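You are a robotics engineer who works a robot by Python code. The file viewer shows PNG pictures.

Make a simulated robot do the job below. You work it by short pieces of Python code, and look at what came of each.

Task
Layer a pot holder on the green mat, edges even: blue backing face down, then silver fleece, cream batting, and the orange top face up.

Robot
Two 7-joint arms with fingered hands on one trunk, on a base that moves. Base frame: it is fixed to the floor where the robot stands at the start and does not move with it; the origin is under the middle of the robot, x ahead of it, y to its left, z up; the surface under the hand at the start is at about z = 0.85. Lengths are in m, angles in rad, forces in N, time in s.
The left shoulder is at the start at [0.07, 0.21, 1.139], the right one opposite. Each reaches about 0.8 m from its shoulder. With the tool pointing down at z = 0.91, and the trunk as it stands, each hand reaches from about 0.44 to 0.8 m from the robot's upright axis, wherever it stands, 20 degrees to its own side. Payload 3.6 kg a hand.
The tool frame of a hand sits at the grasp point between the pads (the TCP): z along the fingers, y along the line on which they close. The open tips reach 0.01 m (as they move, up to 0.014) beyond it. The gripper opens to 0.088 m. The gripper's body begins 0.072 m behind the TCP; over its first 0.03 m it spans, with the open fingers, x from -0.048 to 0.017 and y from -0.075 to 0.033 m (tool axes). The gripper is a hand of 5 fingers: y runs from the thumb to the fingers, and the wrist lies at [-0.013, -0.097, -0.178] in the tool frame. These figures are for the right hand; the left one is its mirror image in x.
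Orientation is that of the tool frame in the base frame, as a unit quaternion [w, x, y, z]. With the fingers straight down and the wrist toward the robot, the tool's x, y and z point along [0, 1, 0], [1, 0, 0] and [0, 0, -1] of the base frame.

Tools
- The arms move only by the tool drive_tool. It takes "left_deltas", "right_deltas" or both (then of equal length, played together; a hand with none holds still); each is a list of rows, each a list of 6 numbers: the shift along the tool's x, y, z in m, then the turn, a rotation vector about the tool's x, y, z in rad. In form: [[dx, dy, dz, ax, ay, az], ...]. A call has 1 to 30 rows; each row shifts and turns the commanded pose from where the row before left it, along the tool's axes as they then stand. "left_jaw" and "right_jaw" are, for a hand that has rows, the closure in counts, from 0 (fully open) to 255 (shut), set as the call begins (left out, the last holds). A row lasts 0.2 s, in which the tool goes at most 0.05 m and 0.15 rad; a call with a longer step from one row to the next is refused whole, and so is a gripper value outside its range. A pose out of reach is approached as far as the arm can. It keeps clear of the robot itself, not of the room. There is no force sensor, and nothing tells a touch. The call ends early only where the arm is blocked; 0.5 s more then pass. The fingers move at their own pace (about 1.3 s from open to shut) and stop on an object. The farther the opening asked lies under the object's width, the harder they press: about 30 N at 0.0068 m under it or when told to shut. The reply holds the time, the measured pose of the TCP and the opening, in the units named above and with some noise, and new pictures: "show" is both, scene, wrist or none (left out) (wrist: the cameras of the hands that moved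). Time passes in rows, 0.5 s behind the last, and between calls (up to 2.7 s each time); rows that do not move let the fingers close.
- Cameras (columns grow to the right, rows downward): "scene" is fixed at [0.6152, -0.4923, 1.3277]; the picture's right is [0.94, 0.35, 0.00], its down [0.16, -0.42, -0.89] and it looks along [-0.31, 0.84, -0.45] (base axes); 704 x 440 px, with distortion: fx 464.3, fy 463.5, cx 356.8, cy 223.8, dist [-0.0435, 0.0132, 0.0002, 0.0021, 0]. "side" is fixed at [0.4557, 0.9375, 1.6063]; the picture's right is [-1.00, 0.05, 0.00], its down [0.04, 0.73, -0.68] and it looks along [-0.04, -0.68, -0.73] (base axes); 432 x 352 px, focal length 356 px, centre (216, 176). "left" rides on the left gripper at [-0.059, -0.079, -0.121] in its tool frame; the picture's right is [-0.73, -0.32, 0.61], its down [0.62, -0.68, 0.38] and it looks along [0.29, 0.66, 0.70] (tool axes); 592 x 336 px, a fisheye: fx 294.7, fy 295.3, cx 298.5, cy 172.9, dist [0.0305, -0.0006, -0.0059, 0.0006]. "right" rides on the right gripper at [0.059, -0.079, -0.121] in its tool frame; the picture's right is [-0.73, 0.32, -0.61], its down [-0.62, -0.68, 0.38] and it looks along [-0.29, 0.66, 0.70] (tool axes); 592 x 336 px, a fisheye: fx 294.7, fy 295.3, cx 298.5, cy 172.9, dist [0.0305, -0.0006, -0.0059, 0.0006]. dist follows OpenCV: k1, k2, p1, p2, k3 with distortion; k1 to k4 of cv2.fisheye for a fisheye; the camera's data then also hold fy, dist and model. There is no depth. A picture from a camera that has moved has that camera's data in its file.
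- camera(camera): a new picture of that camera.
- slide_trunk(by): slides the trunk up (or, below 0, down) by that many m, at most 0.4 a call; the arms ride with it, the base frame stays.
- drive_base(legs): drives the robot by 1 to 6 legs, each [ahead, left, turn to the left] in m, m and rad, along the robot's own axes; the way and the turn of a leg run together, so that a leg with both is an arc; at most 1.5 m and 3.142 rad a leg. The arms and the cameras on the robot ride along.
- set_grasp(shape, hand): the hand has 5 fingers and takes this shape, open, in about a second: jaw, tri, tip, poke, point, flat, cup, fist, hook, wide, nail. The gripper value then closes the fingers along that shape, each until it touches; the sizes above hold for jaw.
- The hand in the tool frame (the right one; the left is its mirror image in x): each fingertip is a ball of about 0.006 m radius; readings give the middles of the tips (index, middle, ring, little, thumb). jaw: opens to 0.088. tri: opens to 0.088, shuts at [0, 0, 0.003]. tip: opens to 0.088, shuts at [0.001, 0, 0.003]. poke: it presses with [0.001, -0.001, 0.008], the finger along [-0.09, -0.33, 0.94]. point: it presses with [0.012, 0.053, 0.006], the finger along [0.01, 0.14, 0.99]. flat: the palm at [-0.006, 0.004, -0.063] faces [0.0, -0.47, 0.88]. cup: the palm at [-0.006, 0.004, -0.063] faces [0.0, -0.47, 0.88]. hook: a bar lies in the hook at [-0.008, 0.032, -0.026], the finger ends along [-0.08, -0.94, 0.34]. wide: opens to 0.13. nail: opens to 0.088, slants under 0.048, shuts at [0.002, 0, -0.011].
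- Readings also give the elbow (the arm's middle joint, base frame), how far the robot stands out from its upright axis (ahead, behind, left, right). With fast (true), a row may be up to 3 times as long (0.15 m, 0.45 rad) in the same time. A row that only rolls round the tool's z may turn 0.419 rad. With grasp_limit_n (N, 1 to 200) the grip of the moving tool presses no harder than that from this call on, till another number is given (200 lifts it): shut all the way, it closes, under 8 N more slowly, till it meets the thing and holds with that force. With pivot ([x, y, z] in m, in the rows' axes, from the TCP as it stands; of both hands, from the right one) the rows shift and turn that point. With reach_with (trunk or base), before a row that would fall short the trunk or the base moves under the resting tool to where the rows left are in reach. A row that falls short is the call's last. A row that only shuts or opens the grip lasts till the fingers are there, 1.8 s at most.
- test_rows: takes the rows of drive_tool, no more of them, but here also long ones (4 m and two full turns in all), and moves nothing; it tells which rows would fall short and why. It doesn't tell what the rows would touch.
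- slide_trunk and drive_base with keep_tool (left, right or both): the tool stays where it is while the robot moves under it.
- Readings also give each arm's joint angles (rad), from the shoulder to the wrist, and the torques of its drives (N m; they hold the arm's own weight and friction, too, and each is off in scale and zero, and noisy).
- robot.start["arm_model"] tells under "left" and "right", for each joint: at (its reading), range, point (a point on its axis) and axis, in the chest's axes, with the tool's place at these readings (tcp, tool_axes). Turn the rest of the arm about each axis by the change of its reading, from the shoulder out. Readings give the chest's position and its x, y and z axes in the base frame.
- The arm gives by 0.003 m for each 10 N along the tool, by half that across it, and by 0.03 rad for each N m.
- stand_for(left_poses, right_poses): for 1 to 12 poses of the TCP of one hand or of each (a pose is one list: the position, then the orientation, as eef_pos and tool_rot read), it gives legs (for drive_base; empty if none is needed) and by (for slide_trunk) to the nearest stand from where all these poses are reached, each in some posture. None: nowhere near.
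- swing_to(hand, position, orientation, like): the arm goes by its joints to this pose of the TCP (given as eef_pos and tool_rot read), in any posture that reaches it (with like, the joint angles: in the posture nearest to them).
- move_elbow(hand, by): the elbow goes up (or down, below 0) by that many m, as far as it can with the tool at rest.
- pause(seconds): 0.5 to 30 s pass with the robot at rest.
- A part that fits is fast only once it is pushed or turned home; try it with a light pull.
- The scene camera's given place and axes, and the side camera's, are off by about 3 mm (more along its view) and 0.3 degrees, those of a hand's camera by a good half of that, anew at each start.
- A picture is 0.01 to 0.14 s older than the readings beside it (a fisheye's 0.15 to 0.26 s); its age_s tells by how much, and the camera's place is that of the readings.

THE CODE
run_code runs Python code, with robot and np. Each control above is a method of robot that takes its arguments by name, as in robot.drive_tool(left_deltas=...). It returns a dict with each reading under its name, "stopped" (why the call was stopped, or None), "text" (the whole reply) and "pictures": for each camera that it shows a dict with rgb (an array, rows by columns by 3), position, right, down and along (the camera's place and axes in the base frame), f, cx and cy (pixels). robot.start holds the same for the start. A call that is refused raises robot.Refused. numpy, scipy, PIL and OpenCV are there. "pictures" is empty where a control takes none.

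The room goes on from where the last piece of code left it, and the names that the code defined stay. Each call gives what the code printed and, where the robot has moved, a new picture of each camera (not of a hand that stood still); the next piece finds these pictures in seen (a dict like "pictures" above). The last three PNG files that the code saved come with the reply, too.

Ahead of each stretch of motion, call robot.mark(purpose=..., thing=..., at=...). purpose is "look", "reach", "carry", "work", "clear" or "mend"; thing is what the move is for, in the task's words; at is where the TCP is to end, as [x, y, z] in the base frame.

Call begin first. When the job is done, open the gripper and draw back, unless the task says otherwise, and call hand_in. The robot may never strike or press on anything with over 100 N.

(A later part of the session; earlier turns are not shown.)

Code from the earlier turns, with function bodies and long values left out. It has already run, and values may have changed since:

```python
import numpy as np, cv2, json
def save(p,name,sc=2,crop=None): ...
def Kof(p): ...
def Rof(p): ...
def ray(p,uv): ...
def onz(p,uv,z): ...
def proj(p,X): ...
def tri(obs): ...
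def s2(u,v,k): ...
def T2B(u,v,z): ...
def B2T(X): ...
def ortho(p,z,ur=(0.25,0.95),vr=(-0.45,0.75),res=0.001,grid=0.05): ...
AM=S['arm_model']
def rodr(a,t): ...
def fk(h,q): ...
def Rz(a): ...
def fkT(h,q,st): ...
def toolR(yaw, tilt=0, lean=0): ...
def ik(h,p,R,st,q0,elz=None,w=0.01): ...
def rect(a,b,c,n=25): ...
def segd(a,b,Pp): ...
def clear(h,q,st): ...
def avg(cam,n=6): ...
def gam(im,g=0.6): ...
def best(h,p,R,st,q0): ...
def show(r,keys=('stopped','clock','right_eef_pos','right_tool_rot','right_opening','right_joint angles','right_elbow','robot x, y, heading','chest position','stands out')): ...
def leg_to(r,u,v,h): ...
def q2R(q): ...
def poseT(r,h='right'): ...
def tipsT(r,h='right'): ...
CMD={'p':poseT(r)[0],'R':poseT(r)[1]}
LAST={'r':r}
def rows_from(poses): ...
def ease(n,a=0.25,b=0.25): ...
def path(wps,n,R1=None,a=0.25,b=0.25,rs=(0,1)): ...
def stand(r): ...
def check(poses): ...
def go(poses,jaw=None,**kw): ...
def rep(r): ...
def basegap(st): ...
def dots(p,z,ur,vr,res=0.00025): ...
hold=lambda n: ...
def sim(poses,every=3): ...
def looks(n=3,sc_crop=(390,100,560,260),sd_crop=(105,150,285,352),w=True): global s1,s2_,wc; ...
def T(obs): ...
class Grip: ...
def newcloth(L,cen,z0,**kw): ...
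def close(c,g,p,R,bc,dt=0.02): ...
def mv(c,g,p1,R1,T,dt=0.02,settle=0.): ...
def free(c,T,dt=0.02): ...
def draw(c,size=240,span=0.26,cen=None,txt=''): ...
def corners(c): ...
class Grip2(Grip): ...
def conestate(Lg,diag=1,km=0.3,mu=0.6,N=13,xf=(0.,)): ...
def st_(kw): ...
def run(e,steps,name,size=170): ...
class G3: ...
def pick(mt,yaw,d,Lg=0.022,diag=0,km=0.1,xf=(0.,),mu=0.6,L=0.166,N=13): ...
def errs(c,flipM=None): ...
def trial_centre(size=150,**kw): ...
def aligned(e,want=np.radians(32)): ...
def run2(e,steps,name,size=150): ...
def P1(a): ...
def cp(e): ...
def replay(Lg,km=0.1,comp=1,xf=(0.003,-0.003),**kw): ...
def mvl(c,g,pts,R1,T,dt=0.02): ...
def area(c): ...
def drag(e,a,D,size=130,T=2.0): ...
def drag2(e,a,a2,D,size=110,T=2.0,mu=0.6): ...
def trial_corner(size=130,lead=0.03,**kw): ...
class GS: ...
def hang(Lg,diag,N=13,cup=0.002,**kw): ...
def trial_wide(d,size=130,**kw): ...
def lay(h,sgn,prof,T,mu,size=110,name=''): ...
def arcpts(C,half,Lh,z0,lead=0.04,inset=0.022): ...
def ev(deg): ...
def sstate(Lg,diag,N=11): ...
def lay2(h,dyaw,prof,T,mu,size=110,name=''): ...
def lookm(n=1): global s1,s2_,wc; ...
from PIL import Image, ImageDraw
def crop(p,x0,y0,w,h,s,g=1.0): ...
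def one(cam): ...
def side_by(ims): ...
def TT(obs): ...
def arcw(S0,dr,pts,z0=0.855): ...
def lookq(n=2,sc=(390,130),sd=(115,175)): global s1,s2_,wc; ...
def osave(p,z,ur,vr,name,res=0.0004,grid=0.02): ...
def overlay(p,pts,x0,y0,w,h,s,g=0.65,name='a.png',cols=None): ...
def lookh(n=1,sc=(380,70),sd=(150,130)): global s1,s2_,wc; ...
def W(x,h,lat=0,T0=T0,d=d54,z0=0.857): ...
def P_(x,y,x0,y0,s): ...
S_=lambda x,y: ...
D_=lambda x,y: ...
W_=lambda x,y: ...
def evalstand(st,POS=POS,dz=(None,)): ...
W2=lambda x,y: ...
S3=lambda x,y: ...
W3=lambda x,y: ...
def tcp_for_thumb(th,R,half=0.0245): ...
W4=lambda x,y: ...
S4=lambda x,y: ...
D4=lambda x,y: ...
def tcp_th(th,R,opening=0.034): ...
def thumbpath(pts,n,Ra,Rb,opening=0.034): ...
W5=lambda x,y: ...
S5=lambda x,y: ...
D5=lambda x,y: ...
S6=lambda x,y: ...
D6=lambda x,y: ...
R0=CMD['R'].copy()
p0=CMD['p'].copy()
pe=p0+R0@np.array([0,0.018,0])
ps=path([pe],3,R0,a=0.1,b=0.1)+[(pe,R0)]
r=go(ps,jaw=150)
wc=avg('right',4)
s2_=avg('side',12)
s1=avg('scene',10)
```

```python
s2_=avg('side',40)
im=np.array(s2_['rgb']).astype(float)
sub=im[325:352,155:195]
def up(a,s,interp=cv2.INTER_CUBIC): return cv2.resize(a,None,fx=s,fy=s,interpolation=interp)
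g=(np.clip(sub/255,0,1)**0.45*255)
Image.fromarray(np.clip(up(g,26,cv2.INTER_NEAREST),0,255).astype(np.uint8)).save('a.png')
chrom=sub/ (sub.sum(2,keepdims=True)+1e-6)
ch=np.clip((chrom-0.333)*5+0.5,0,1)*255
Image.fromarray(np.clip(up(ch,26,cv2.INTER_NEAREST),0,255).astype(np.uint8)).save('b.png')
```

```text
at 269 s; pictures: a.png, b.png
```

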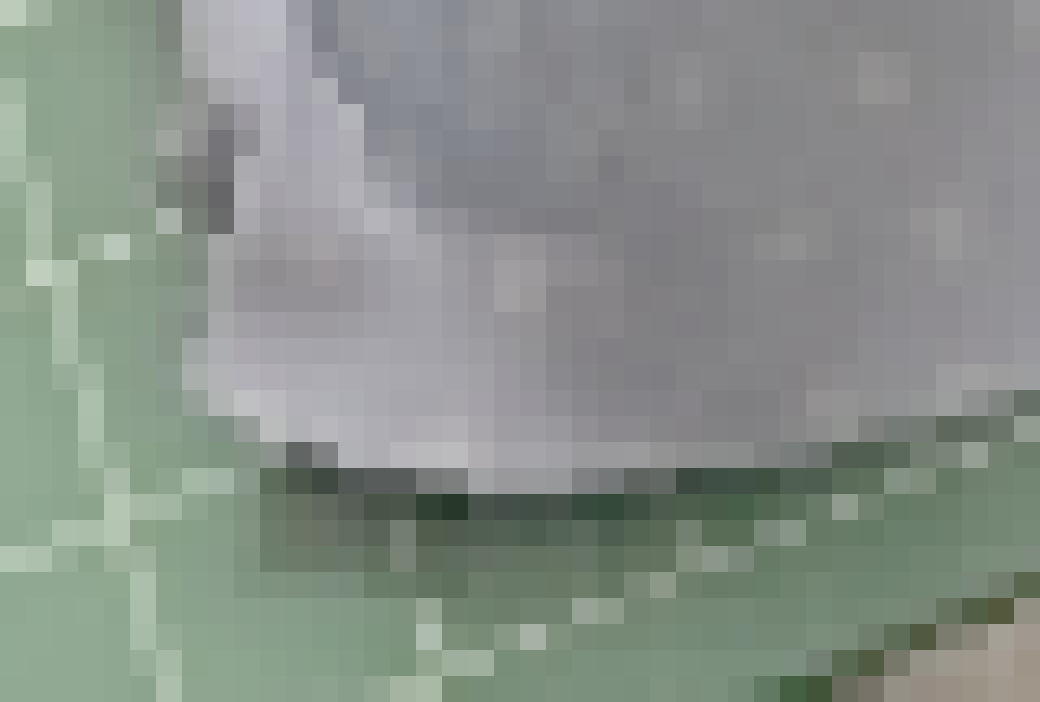

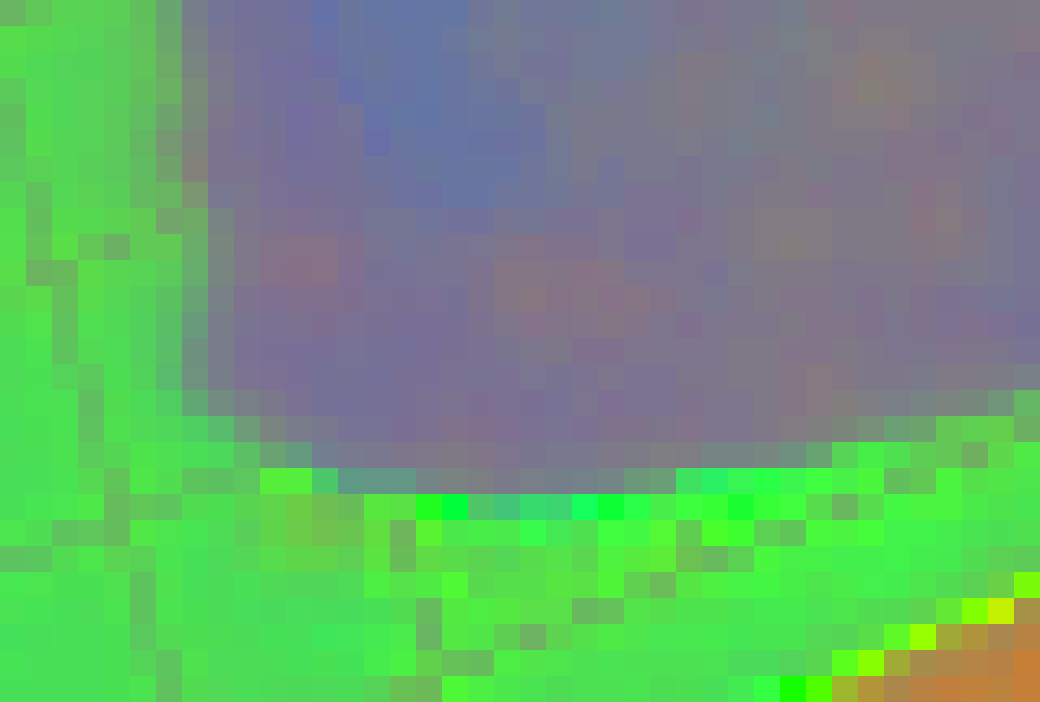

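```python
r=LAST['r']; print(np.array(r['right_fingertips']).round(4))
print([j['range'] for j in AM['right']['joints']] if 'joints' in AM['right'] else AM['right'].keys())
for yw in (0,10,20,30):
    R=toolR(np.radians(yw),0.05)
    ps=path([[0.695,0.41,0.905],[0.706,0.39,0.866]],10,R,rs=(0,0.7))
    print('yaw',yw); check(ps); sim(ps,5)
```

```text
[[ 0.0053  0.0257  0.0032]
 [-0.009   0.0238  0.0029]
 [-0.0222  0.0239  0.0003]
 [-0.0357  0.0257 -0.0098]
 [-0.0001 -0.0256  0.0026]]
dict_keys(['at', 'range', 'point', 'axis', 'slides', 'tcp', 'tool_axes'])
yaw 0
max step 0.0119 0.221
every row is in reach
right fingertips at the last pose, as now bent (base frame): [[0.564, 0.607, 0.865], [0.568, 0.594, 0.865], [0.572, 0.58, 0.868], [0.578, 0.568, 0.878], [0.519, 0.586, 0.863]]
[0.7  0.41 0.9 ] e0.000 m0.27 g0.16 s0.04
[0.71 0.39 0.87] e0.000 m0.36 g0.15 s0.02
yaw 10
max step 0.0119 0.195
every row is in reach
right fingertips at the last pose, as now bent (base frame): [[0.562, 0.611, 0.866], [0.568, 0.598, 0.866], [0.574, 0.586, 0.869], [0.582, 0.575, 0.879], [0.52, 0.583, 0.863]]
[0.7  0.41 0.9 ] e0.000 m0.35 g0.15 s0.04
[0.71 0.39 0.87] e0.000 m0.35 g0.14 s0.04
yaw 20
max step 0.0119 0.171
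every row is in reach
right fingertips at the last pose, as now bent (base frame): [[0.559, 0.614, 0.865], [0.567, 0.603, 0.865], [0.575, 0.592, 0.868], [0.585, 0.582, 0.878], [0.523, 0.579, 0.863]]
[0.7  0.41 0.9 ] e0.000 m0.38 g0.15 s0.05
[0.71 0.39 0.87] e0.000 m0.36 g0.13 s0.06
yaw 30
max step 0.0119 0.15
every row is in reach
right fingertips at the last pose, as now bent (base frame): [[0.555, 0.617, 0.865], [0.565, 0.607, 0.865], [0.575, 0.597, 0.868], [0.586, 0.59, 0.879], [0.526, 0.576, 0.863]]
[0.7  0.41 0.9 ] e0.000 m0.50 g0.14 s0.06
[0.71 0.39 0.87] e0.000 m0.39 g0.13 s0.07
at 269 s; pictures: scene, side
```

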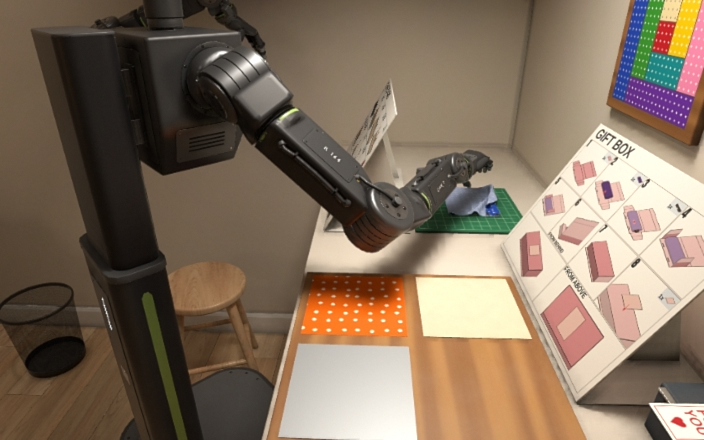

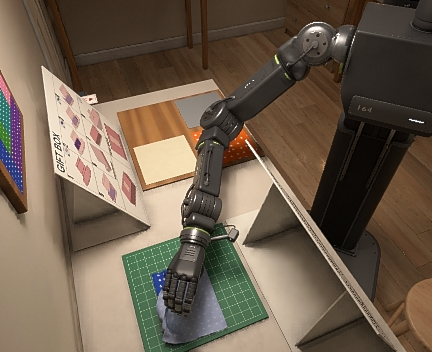

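```python
R20=toolR(np.radians(20),0.05)
robot.mark(purpose='mend',thing='blue backing',at=T2B(0.705,0.396,0.868).round(3).tolist())
ps=path([[0.692,0.42,0.912],[0.706,0.397,0.897]],10,R20)
check(ps)
r=go(ps)
print(tipsT(r))
s1=avg('scene',6); s2_=avg('side',8); wc=avg('right',4)
crop(s1,425,150,100,90,10,0.75).save('a.png')
crop(s2_,140,260,100,90,10,0.7).save('b.png')
crop(wc,90,60,340,276,3,0.6).save('c.png')
```

```text
max step 0.0085 0.119
every row is in reach
right fingertips at the last pose, as now bent (base frame): [[0.556, 0.621, 0.896], [0.564, 0.609, 0.896], [0.573, 0.598, 0.899], [0.582, 0.589, 0.909], [0.521, 0.586, 0.894]]
t 271.7 stopped None pT [0.7038 0.3967 0.8973] err [-0.0022 -0.0003  0.0003] rot err [ 0.004 -0.002 -0.002] open 0.0358
   q [ 0.702  0.557 -0.443  1.393  0.293 -1.325  0.695] tq [16.37, 3.48, 4.21, 2.46, -0.33, 0.21, 0.14] elbow [0.449 0.11  1.008] chest z 1.1958 {'gift': 0.148, 'st2': 0.038}
    ["right joints allow a turn about the tool's z of: [0.175, -1.571]"]
[[0.7248 0.4115 0.8955]
 [0.7294 0.3964 0.8955]
 [0.7339 0.3841 0.8981]
 [0.7398 0.3719 0.9084]
 [0.68   0.3878 0.8935]]
at 272 s; pictures: scene, right, side, a.png, b.png, c.png
```

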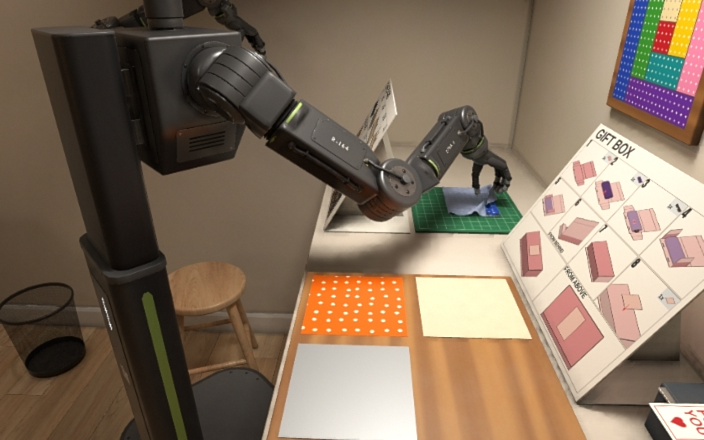

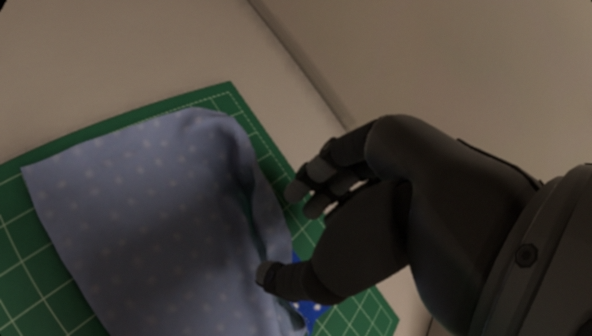

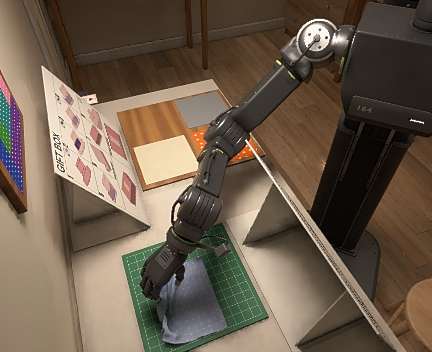

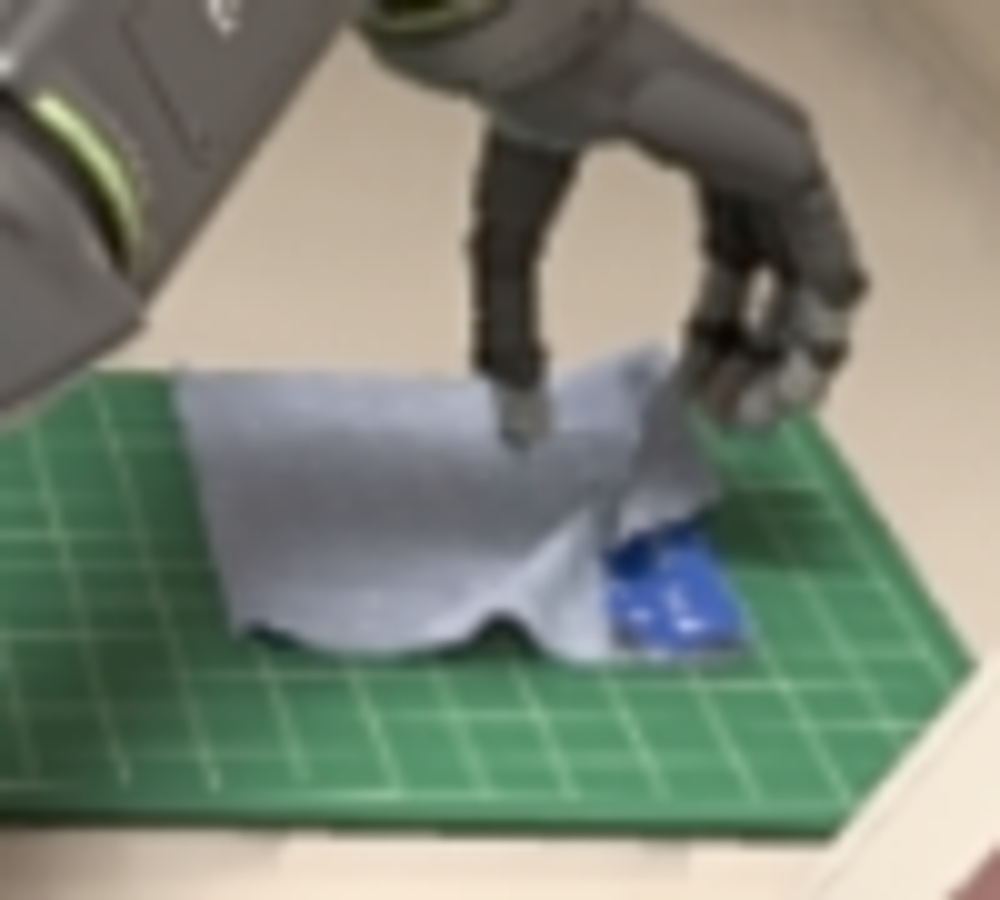

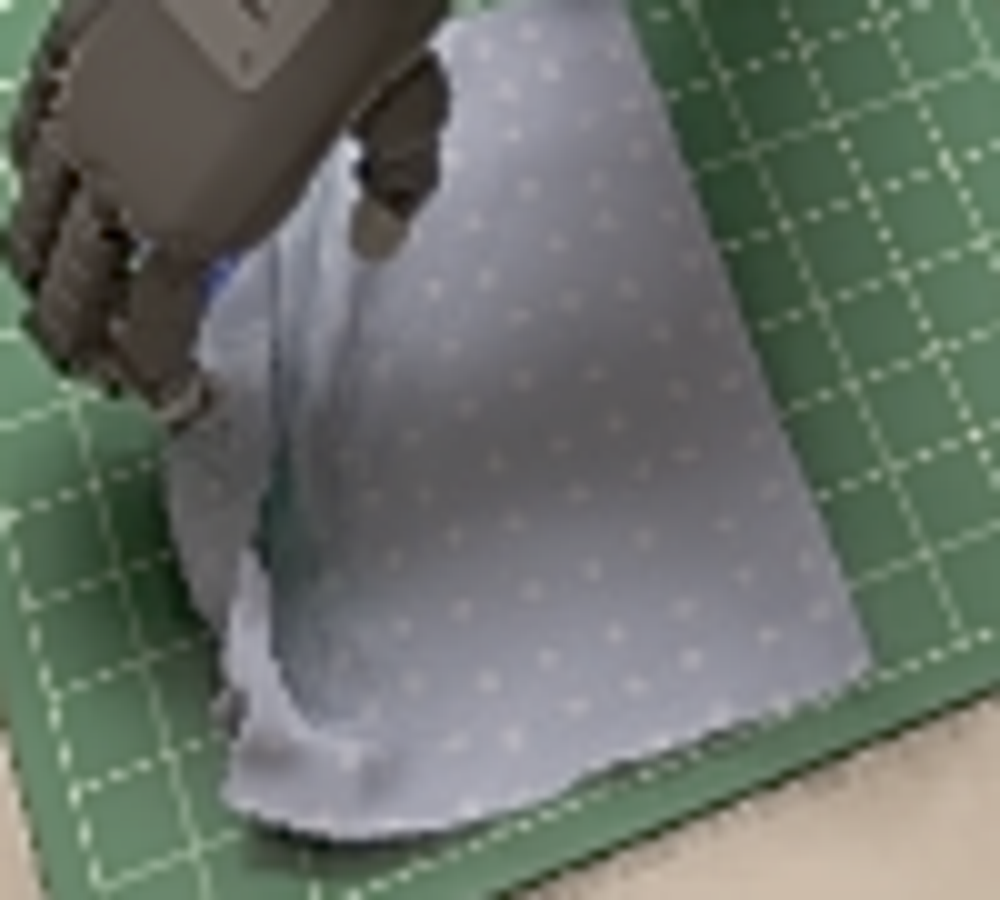

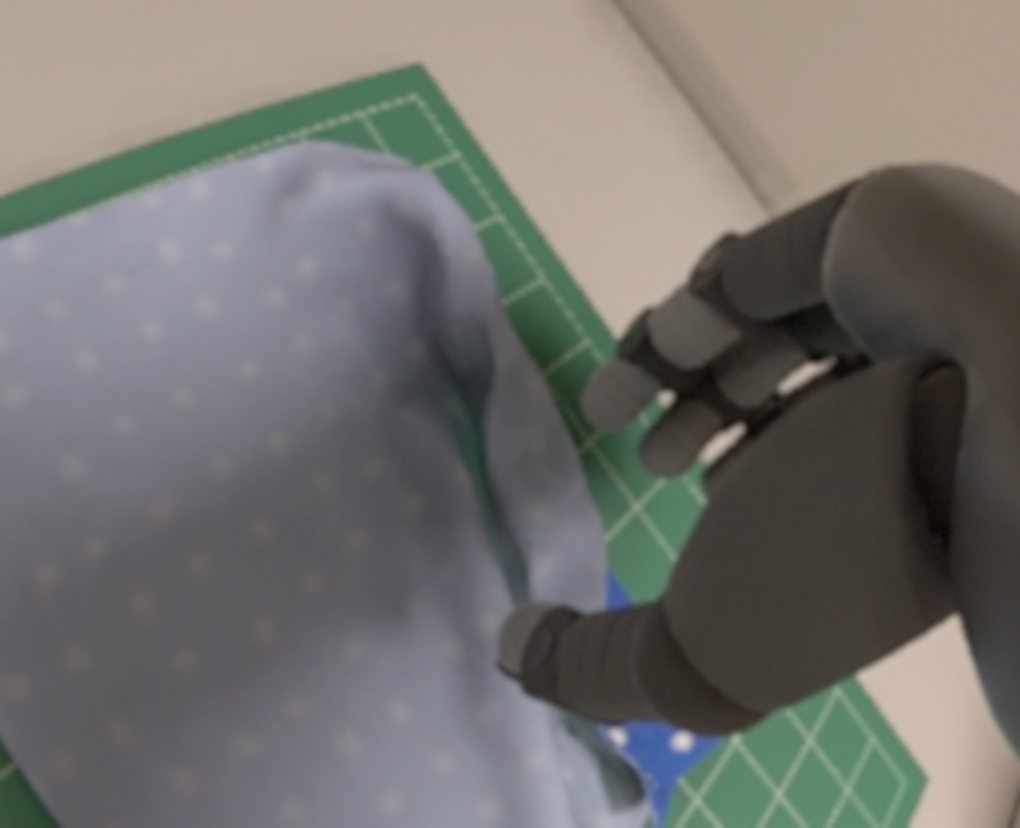

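```python
o1=ortho(s2_,0.868,(0.64,0.78),(0.32,0.50),0.0003,0.02); o2=ortho(wc,0.868,(0.64,0.78),(0.32,0.50),0.0003,0.02)
o1=Image.fromarray(o1) if isinstance(o1,np.ndarray) else o1; o2=Image.fromarray(o2) if isinstance(o2,np.ndarray) else o2
W=Image.new('RGB',(o1.width*2,o1.height)); W.paste(o1,(0,0)); W.paste(o2.point(lambda x:int(255*(x/255)**0.6)),(o1.width,0)); W.save('a.png')
```

```text
at 272 s; pictures: a.png
```

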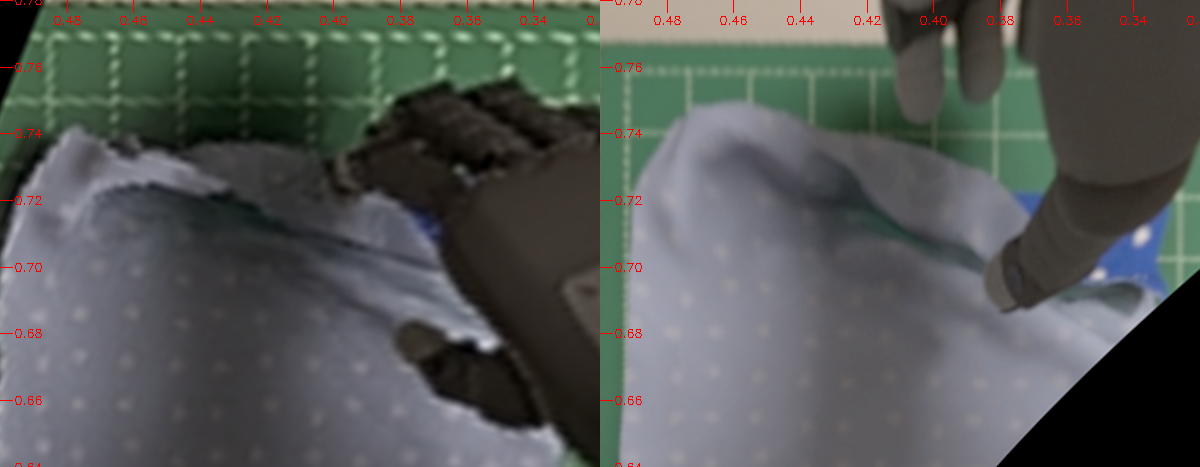

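```python
yw=np.radians(20)
Ra=toolR(yw,0.08); th=np.array([0.6815,0.3885,0.8608])
def tcp_thumb(th,R,half): return np.array(th)-R@np.array([0,-half,0.0028])
pa=tcp_thumb(th,Ra,0.0256)
robot.mark(purpose='mend',thing='blue backing',at=T2B(*pa).round(3).tolist())
r=go(path([pa],6,Ra,a=0.2,b=0.45))
print(tipsT(r))
# open with the thumb still
ps=[]
for k,(half,tl) in enumerate([(0.030,0.06),(0.035,0.035),(0.039,0.015),(0.039,0.012)]):
    R=toolR(yw,tl); ps.append((tcp_thumb(th,R,half),R))
r=go(ps,jaw=72)
print(tipsT(r))
s1=avg('scene',5); s2_=avg('side',6); wc=avg('right',3)
crop(s1,425,150,100,90,10,0.75).save('a.png')
crop(s2_,130,260,100,90,10,0.7).save('b.png')
crop(wc,90,30,340,306,3,0.6).save('c.png')
```

```text
t 273.1 stopped None pT [0.7025 0.3971 0.8695] err [-0.0028 -0.      0.0039] rot err [ 0.008 -0.001 -0.001] open 0.0356
   q [ 0.649  0.545 -0.452  1.367  0.244 -1.236  0.724] tq [13.52, 4.44, 3.98, 2.14, -0.19, 0.19, 0.03] elbow [0.443 0.105 1.   ] chest z 1.1959 {'gift': 0.141, 'st2': 0.042}
    ["right joints allow a turn about the tool's z of: [0.349, -1.571]"]
[[0.7235 0.4119 0.8684]
 [0.7281 0.3969 0.8683]
 [0.7325 0.3845 0.8709]
 [0.7382 0.3722 0.8812]
 [0.6787 0.3883 0.8651]]
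t 274.6 stopped None pT [0.7157 0.401  0.8655] err [-0.0024 -0.0008  0.0014] rot err [-0.    -0.003  0.002] open 0.0658
   q [ 0.724  0.515 -0.456  1.237  0.293 -1.234  0.66 ] tq [16.15, 3.18, 3.7, 2.31, -0.21, 0.28, 0.07] elbow [0.447 0.122 1.011] chest z 1.1958 {'gift': 0.142, 'st2': 0.037}
    ["right joints allow a turn about the tool's z of: [0.349, -1.396]"]
[[0.748  0.4192 0.863 ]
 [0.7537 0.4044 0.8633]
 [0.7587 0.3915 0.8661]
 [0.7644 0.3797 0.878 ]
 [0.6785 0.3868 0.8623]]
at 275 s; pictures: scene, right, side, a.png, b.png, c.png
```

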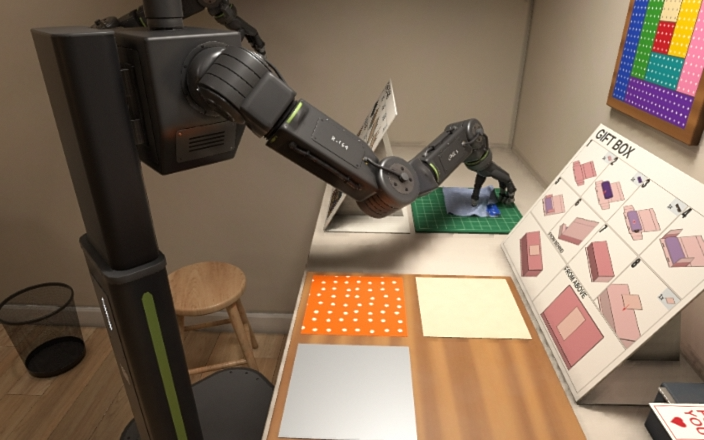

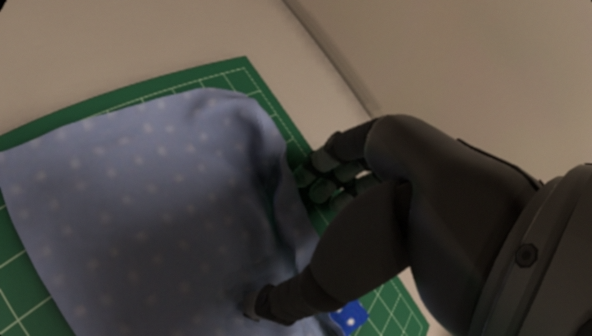

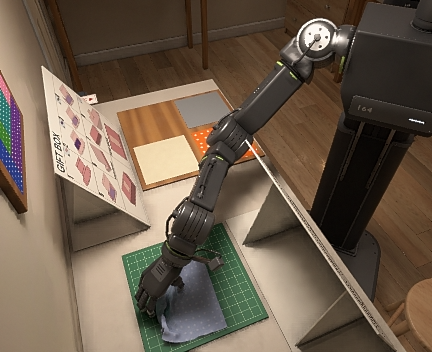

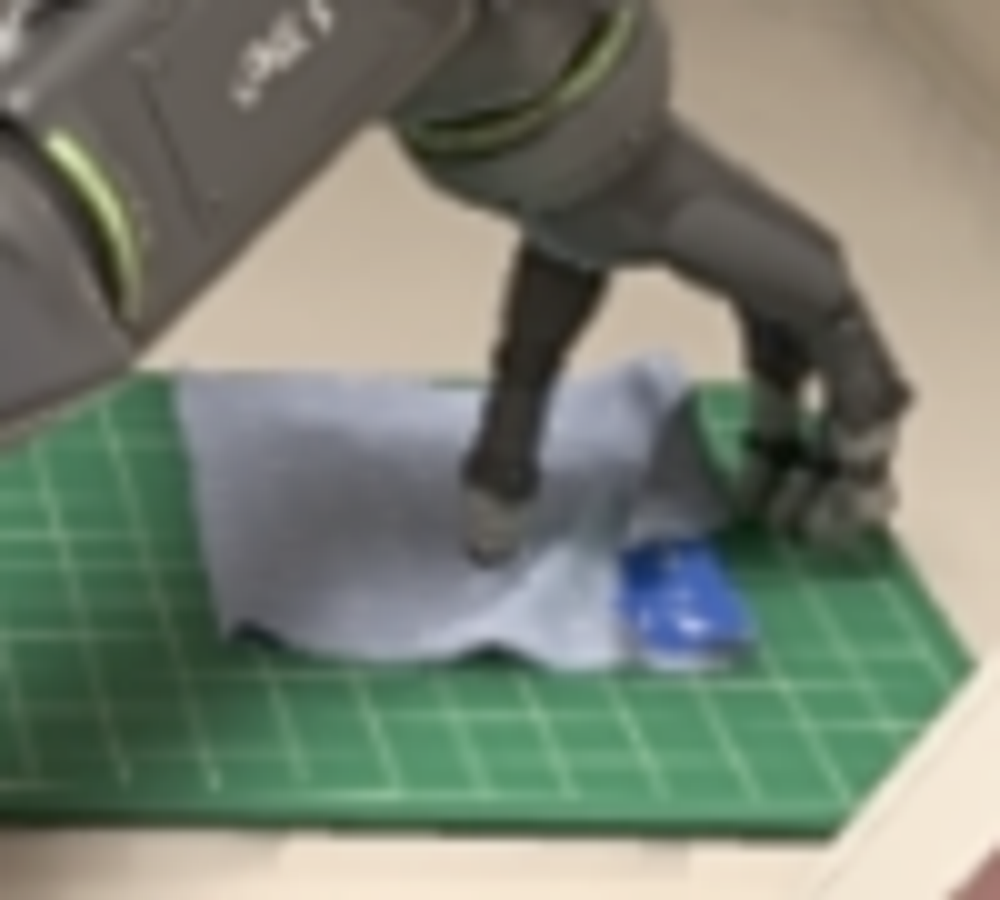

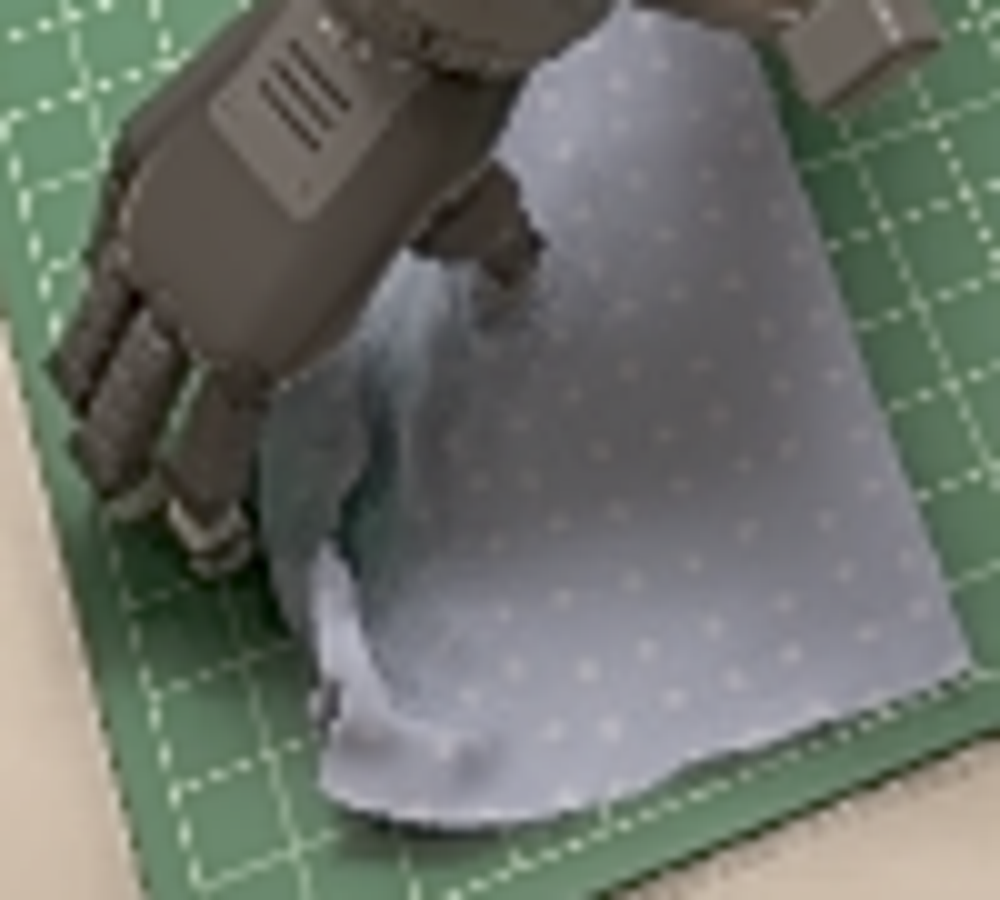

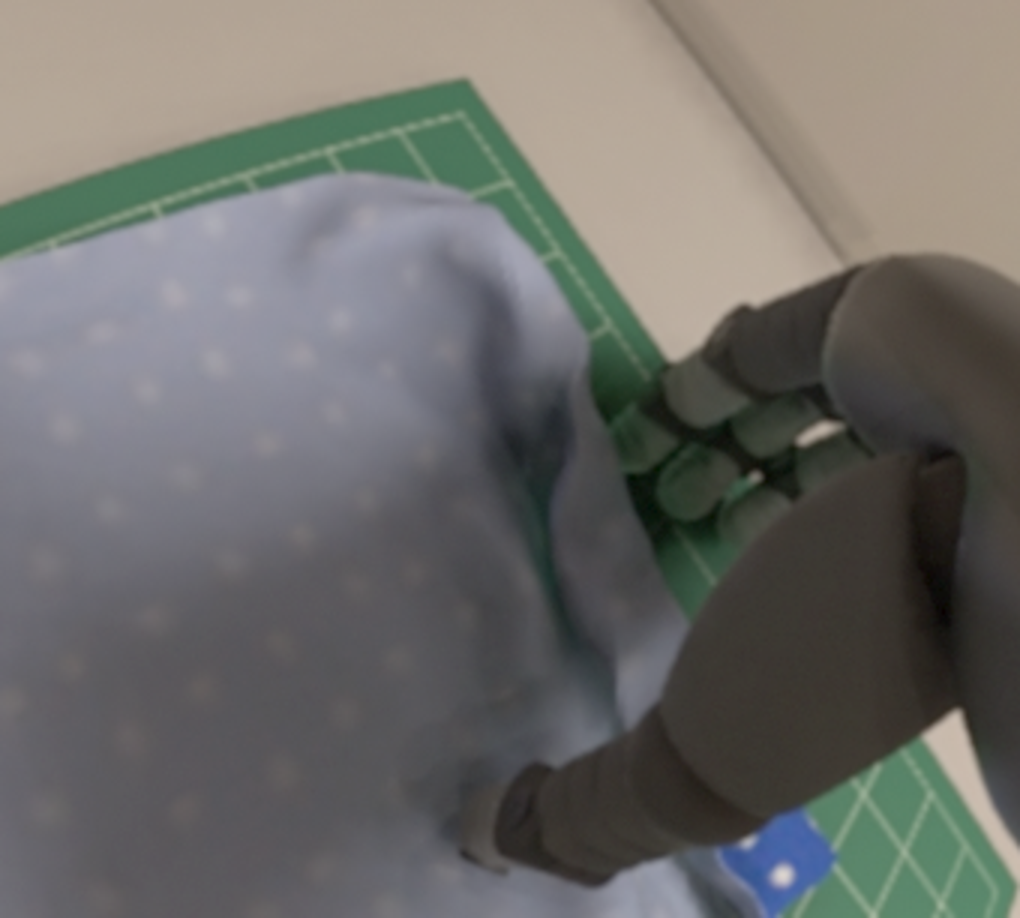

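```python
for q in [(262,430),(260,470),(266,540),(282,590),(220,555)]:
    print(q,[B2T(onz(s2_,[P_(*q,130,260,10)],z)[0]).round(4).tolist() for z in (0.863,0.868)])
for q in [(600,420),(620,470),(640,520),(660,560),(690,620)]:
    print(q,[B2T(onz(wc,[P_(*q,90,30,3)],z)[0]).round(4).tolist() for z in (0.860,0.864,0.868)])
tp=tipsT(LAST['r'])
overlay(s2_,list(tp),130,260,100,90,10,0.7,'a.png'); overlay(wc,list(tp),90,30,340,306,3,0.6,'b.png');
```

```text
(262, 430) [[0.7337, 0.3983, 0.863], [0.7337, 0.4006, 0.868]]
(260, 470) [[0.7364, 0.4066, 0.863], [0.7363, 0.4089, 0.868]]
(266, 540) [[0.7392, 0.4216, 0.863], [0.7391, 0.4237, 0.868]]
(282, 590) [[0.7388, 0.4329, 0.863], [0.7388, 0.435, 0.868]]
(220, 555) [[0.7489, 0.421, 0.863], [0.7488, 0.4232, 0.868]]
(600, 420) [[0.7472, 0.4245, 0.86], [0.7431, 0.4246, 0.864], [0.739, 0.4247, 0.868]]
(620, 470) [[0.7437, 0.414, 0.86], [0.7397, 0.4145, 0.864], [0.7357, 0.4149, 0.868]]
(640, 520) [[0.7402, 0.4038, 0.86], [0.7364, 0.4046, 0.864], [0.7325, 0.4053, 0.868]]
(660, 560) [[0.7384, 0.3951, 0.86], [0.7346, 0.3962, 0.864], [0.7308, 0.3972, 0.868]]
(690, 620) [[0.7356, 0.3821, 0.86], [0.7318, 0.3835, 0.864], [0.7281, 0.385, 0.868]]
at 275 s; pictures: a.png, b.png
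```

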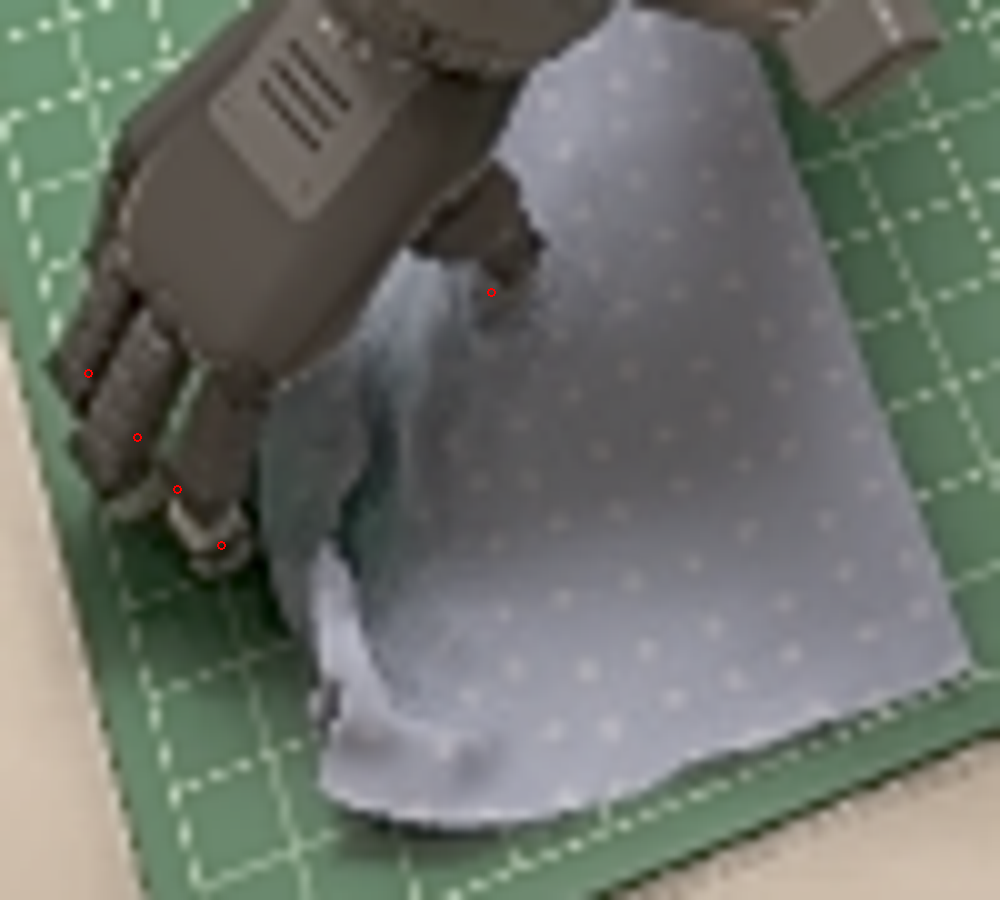

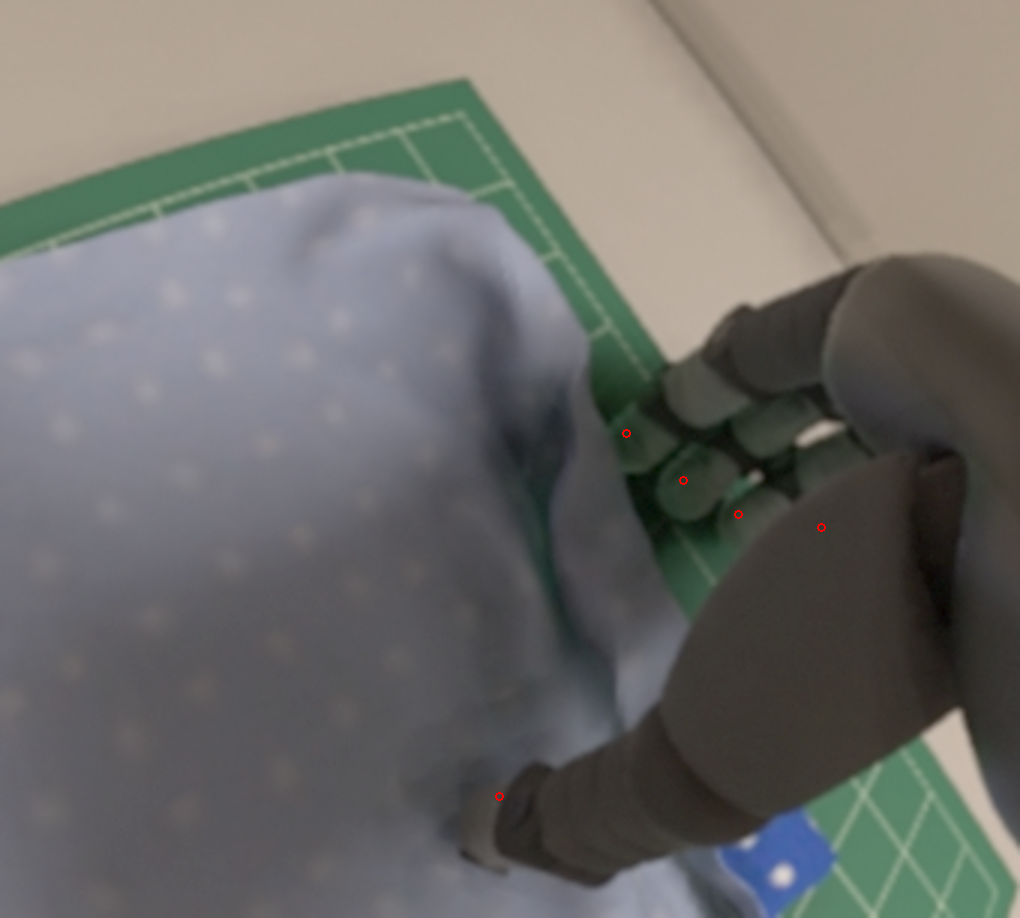

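```python
yw=np.radians(20)
def tcp_index(ix,R,half): return np.array(ix)-R@np.array([0.0053,half,0.003])
off=np.array([-0.0024,-0.0006,0.0008])
ps1=[]
for half,tl,ix in [(0.039,-0.06,(0.748,0.419,0.863)),(0.033,-0.14,(0.748,0.419,0.863)),(0.027,-0.2,(0.747,0.419,0.8625)),(0.0225,-0.22,(0.745,0.419,0.8622))]:
    R=toolR(yw,tl); ps1.append((tcp_index(ix,R,half)-off,R))
Rs=toolR(yw,-0.22)
ixs=[(0.742,0.419,0.8622),(0.738,0.419,0.8635),(0.7335,0.419,0.867),(0.7295,0.419,0.872),(0.7265,0.419,0.877),(0.7255,0.419,0.879)]
ps2=[(tcp_index(ix,Rs,0.0222)-off,Rs) for ix in ixs]
check(ps1+ps2); sim(ps1+ps2,4)
```

```text
max step 0.0069 0.08
every row is in reach
right fingertips at the last pose, as now bent (base frame): [[0.564, 0.639, 0.876], [0.574, 0.627, 0.876], [0.583, 0.617, 0.879], [0.595, 0.61, 0.89], [0.509, 0.587, 0.893]]
[0.73 0.41 0.87] e0.000 m0.26 g0.14 s0.01
[0.71 0.41 0.88] e0.000 m0.36 g0.15 s0.03
[0.71 0.41 0.89] e0.000 m0.39 g0.15 s0.03
at 275 s; pictures: scene, side
```

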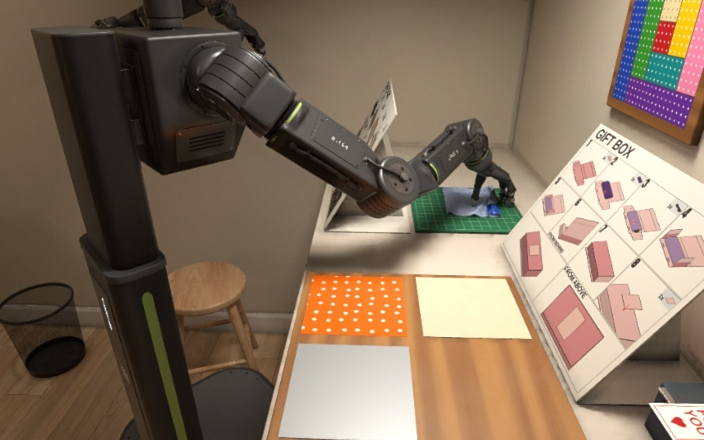

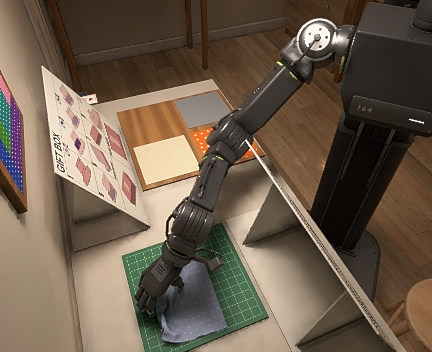

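```python
Rs=toolR(np.radians(22),-0.04)
ixs=[(0.746,0.419,0.8625),(0.742,0.419,0.8622),(0.738,0.419,0.8635),(0.7335,0.419,0.867),(0.7295,0.419,0.872),(0.7265,0.419,0.877),(0.7255,0.419,0.879)]
ps2=[(tcp_index(ix,Rs,0.0405)-off,Rs) for ix in ixs]
check(ps2); sim(ps2,2)
for yw_,tl in [(22,0.0),(30,0.0),(30,0.15)]:
    R=toolR(np.radians(yw_),tl); sim([(np.array([0.722,0.412,0.883]),R)],1)
for yw_,tl in [(22,0.3),(30,0.3),(35,0.3),(30,0.5)]:
    R=toolR(np.radians(yw_),tl); sim([(np.array([0.775,0.412,0.88]),R)],1)
```

```text
max step 0.0064 0.063
every row is in reach
right fingertips at the last pose, as now bent (base frame): [[0.55, 0.628, 0.879], [0.561, 0.616, 0.879], [0.569, 0.606, 0.882], [0.58, 0.598, 0.894], [0.496, 0.573, 0.883]]
[0.71 0.4  0.87] e0.000 m0.28 g0.14 s0.05
[0.7  0.4  0.87] e0.000 m0.38 g0.14 s0.05
[0.69 0.4  0.88] e0.000 m0.39 g0.15 s0.05
[0.69 0.4  0.88] e0.000 m0.40 g0.15 s0.05
[0.72 0.41 0.88] e0.000 m0.29 g0.15 s0.04
[0.72 0.41 0.88] e0.000 m0.33 g0.14 s0.05
[0.72 0.41 0.88] e0.000 m0.39 g0.14 s0.06
[0.78 0.41 0.88] e0.000 m0.54 g0.13 s0.04
[0.78 0.41 0.88] e0.000 m0.63 g0.11 s0.05
[0.78 0.41 0.88] e0.000 m0.68 g0.10 s0.06
[0.78 0.41 0.88] e0.000 m0.81 g0.11 s0.06
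at 275 s; pictures: scene, side
```

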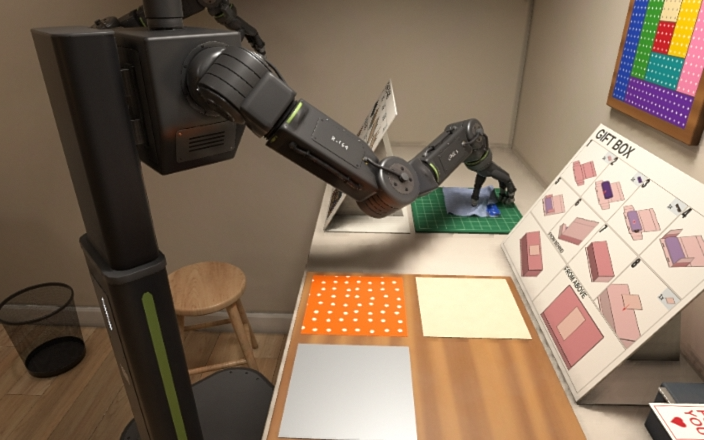

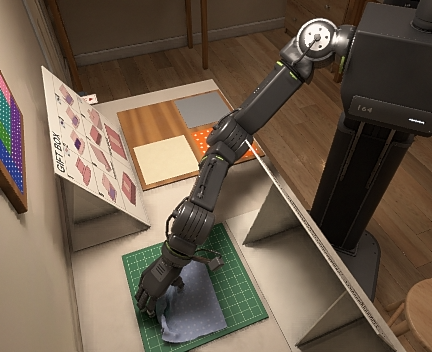

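```python
robot.mark(purpose='mend',thing='blue backing',at=T2B(*ps2[-1][0]).round(3).tolist())
r=go(ps2)
print(tipsT(r))
def look3(n=4,sc=(425,150,100,90,10),sd=(130,260,100,90,10),wr=(90,30,340,306,3)):
    global s1,s2_,wc
    s1=avg('scene',n); s2_=avg('side',n); wc=avg('right',max(2,n-1))
    crop(s1,*sc,0.75).save('a.png'); crop(s2_,*sd,0.7).save('b.png'); crop(wc,*wr,0.6).save('c.png')
look3()
```

```text
t 276.4 stopped None pT [0.6913 0.3986 0.8839] err [-0.0012 -0.001   0.0011] rot err [ 0.001 -0.001 -0.002] open 0.0632
   q [ 0.721  0.555 -0.473  1.358  0.374 -1.356  0.66 ] tq [15.83, 4.16, 4.48, 2.93, -0.18, 0.2, 0.1] elbow [0.453 0.111 1.015] chest z 1.1944 {'gift': 0.151, 'st2': 0.038}
    ["right joints allow a turn about the tool's z of: [0.175, -1.396]"]
[[0.7238 0.4173 0.8792]
 [0.729  0.404  0.8796]
 [0.7354 0.3907 0.8821]
 [0.74   0.3789 0.8934]
 [0.6557 0.3845 0.8832]]
at 276 s; pictures: scene, right, side, a.png, b.png, c.png
```

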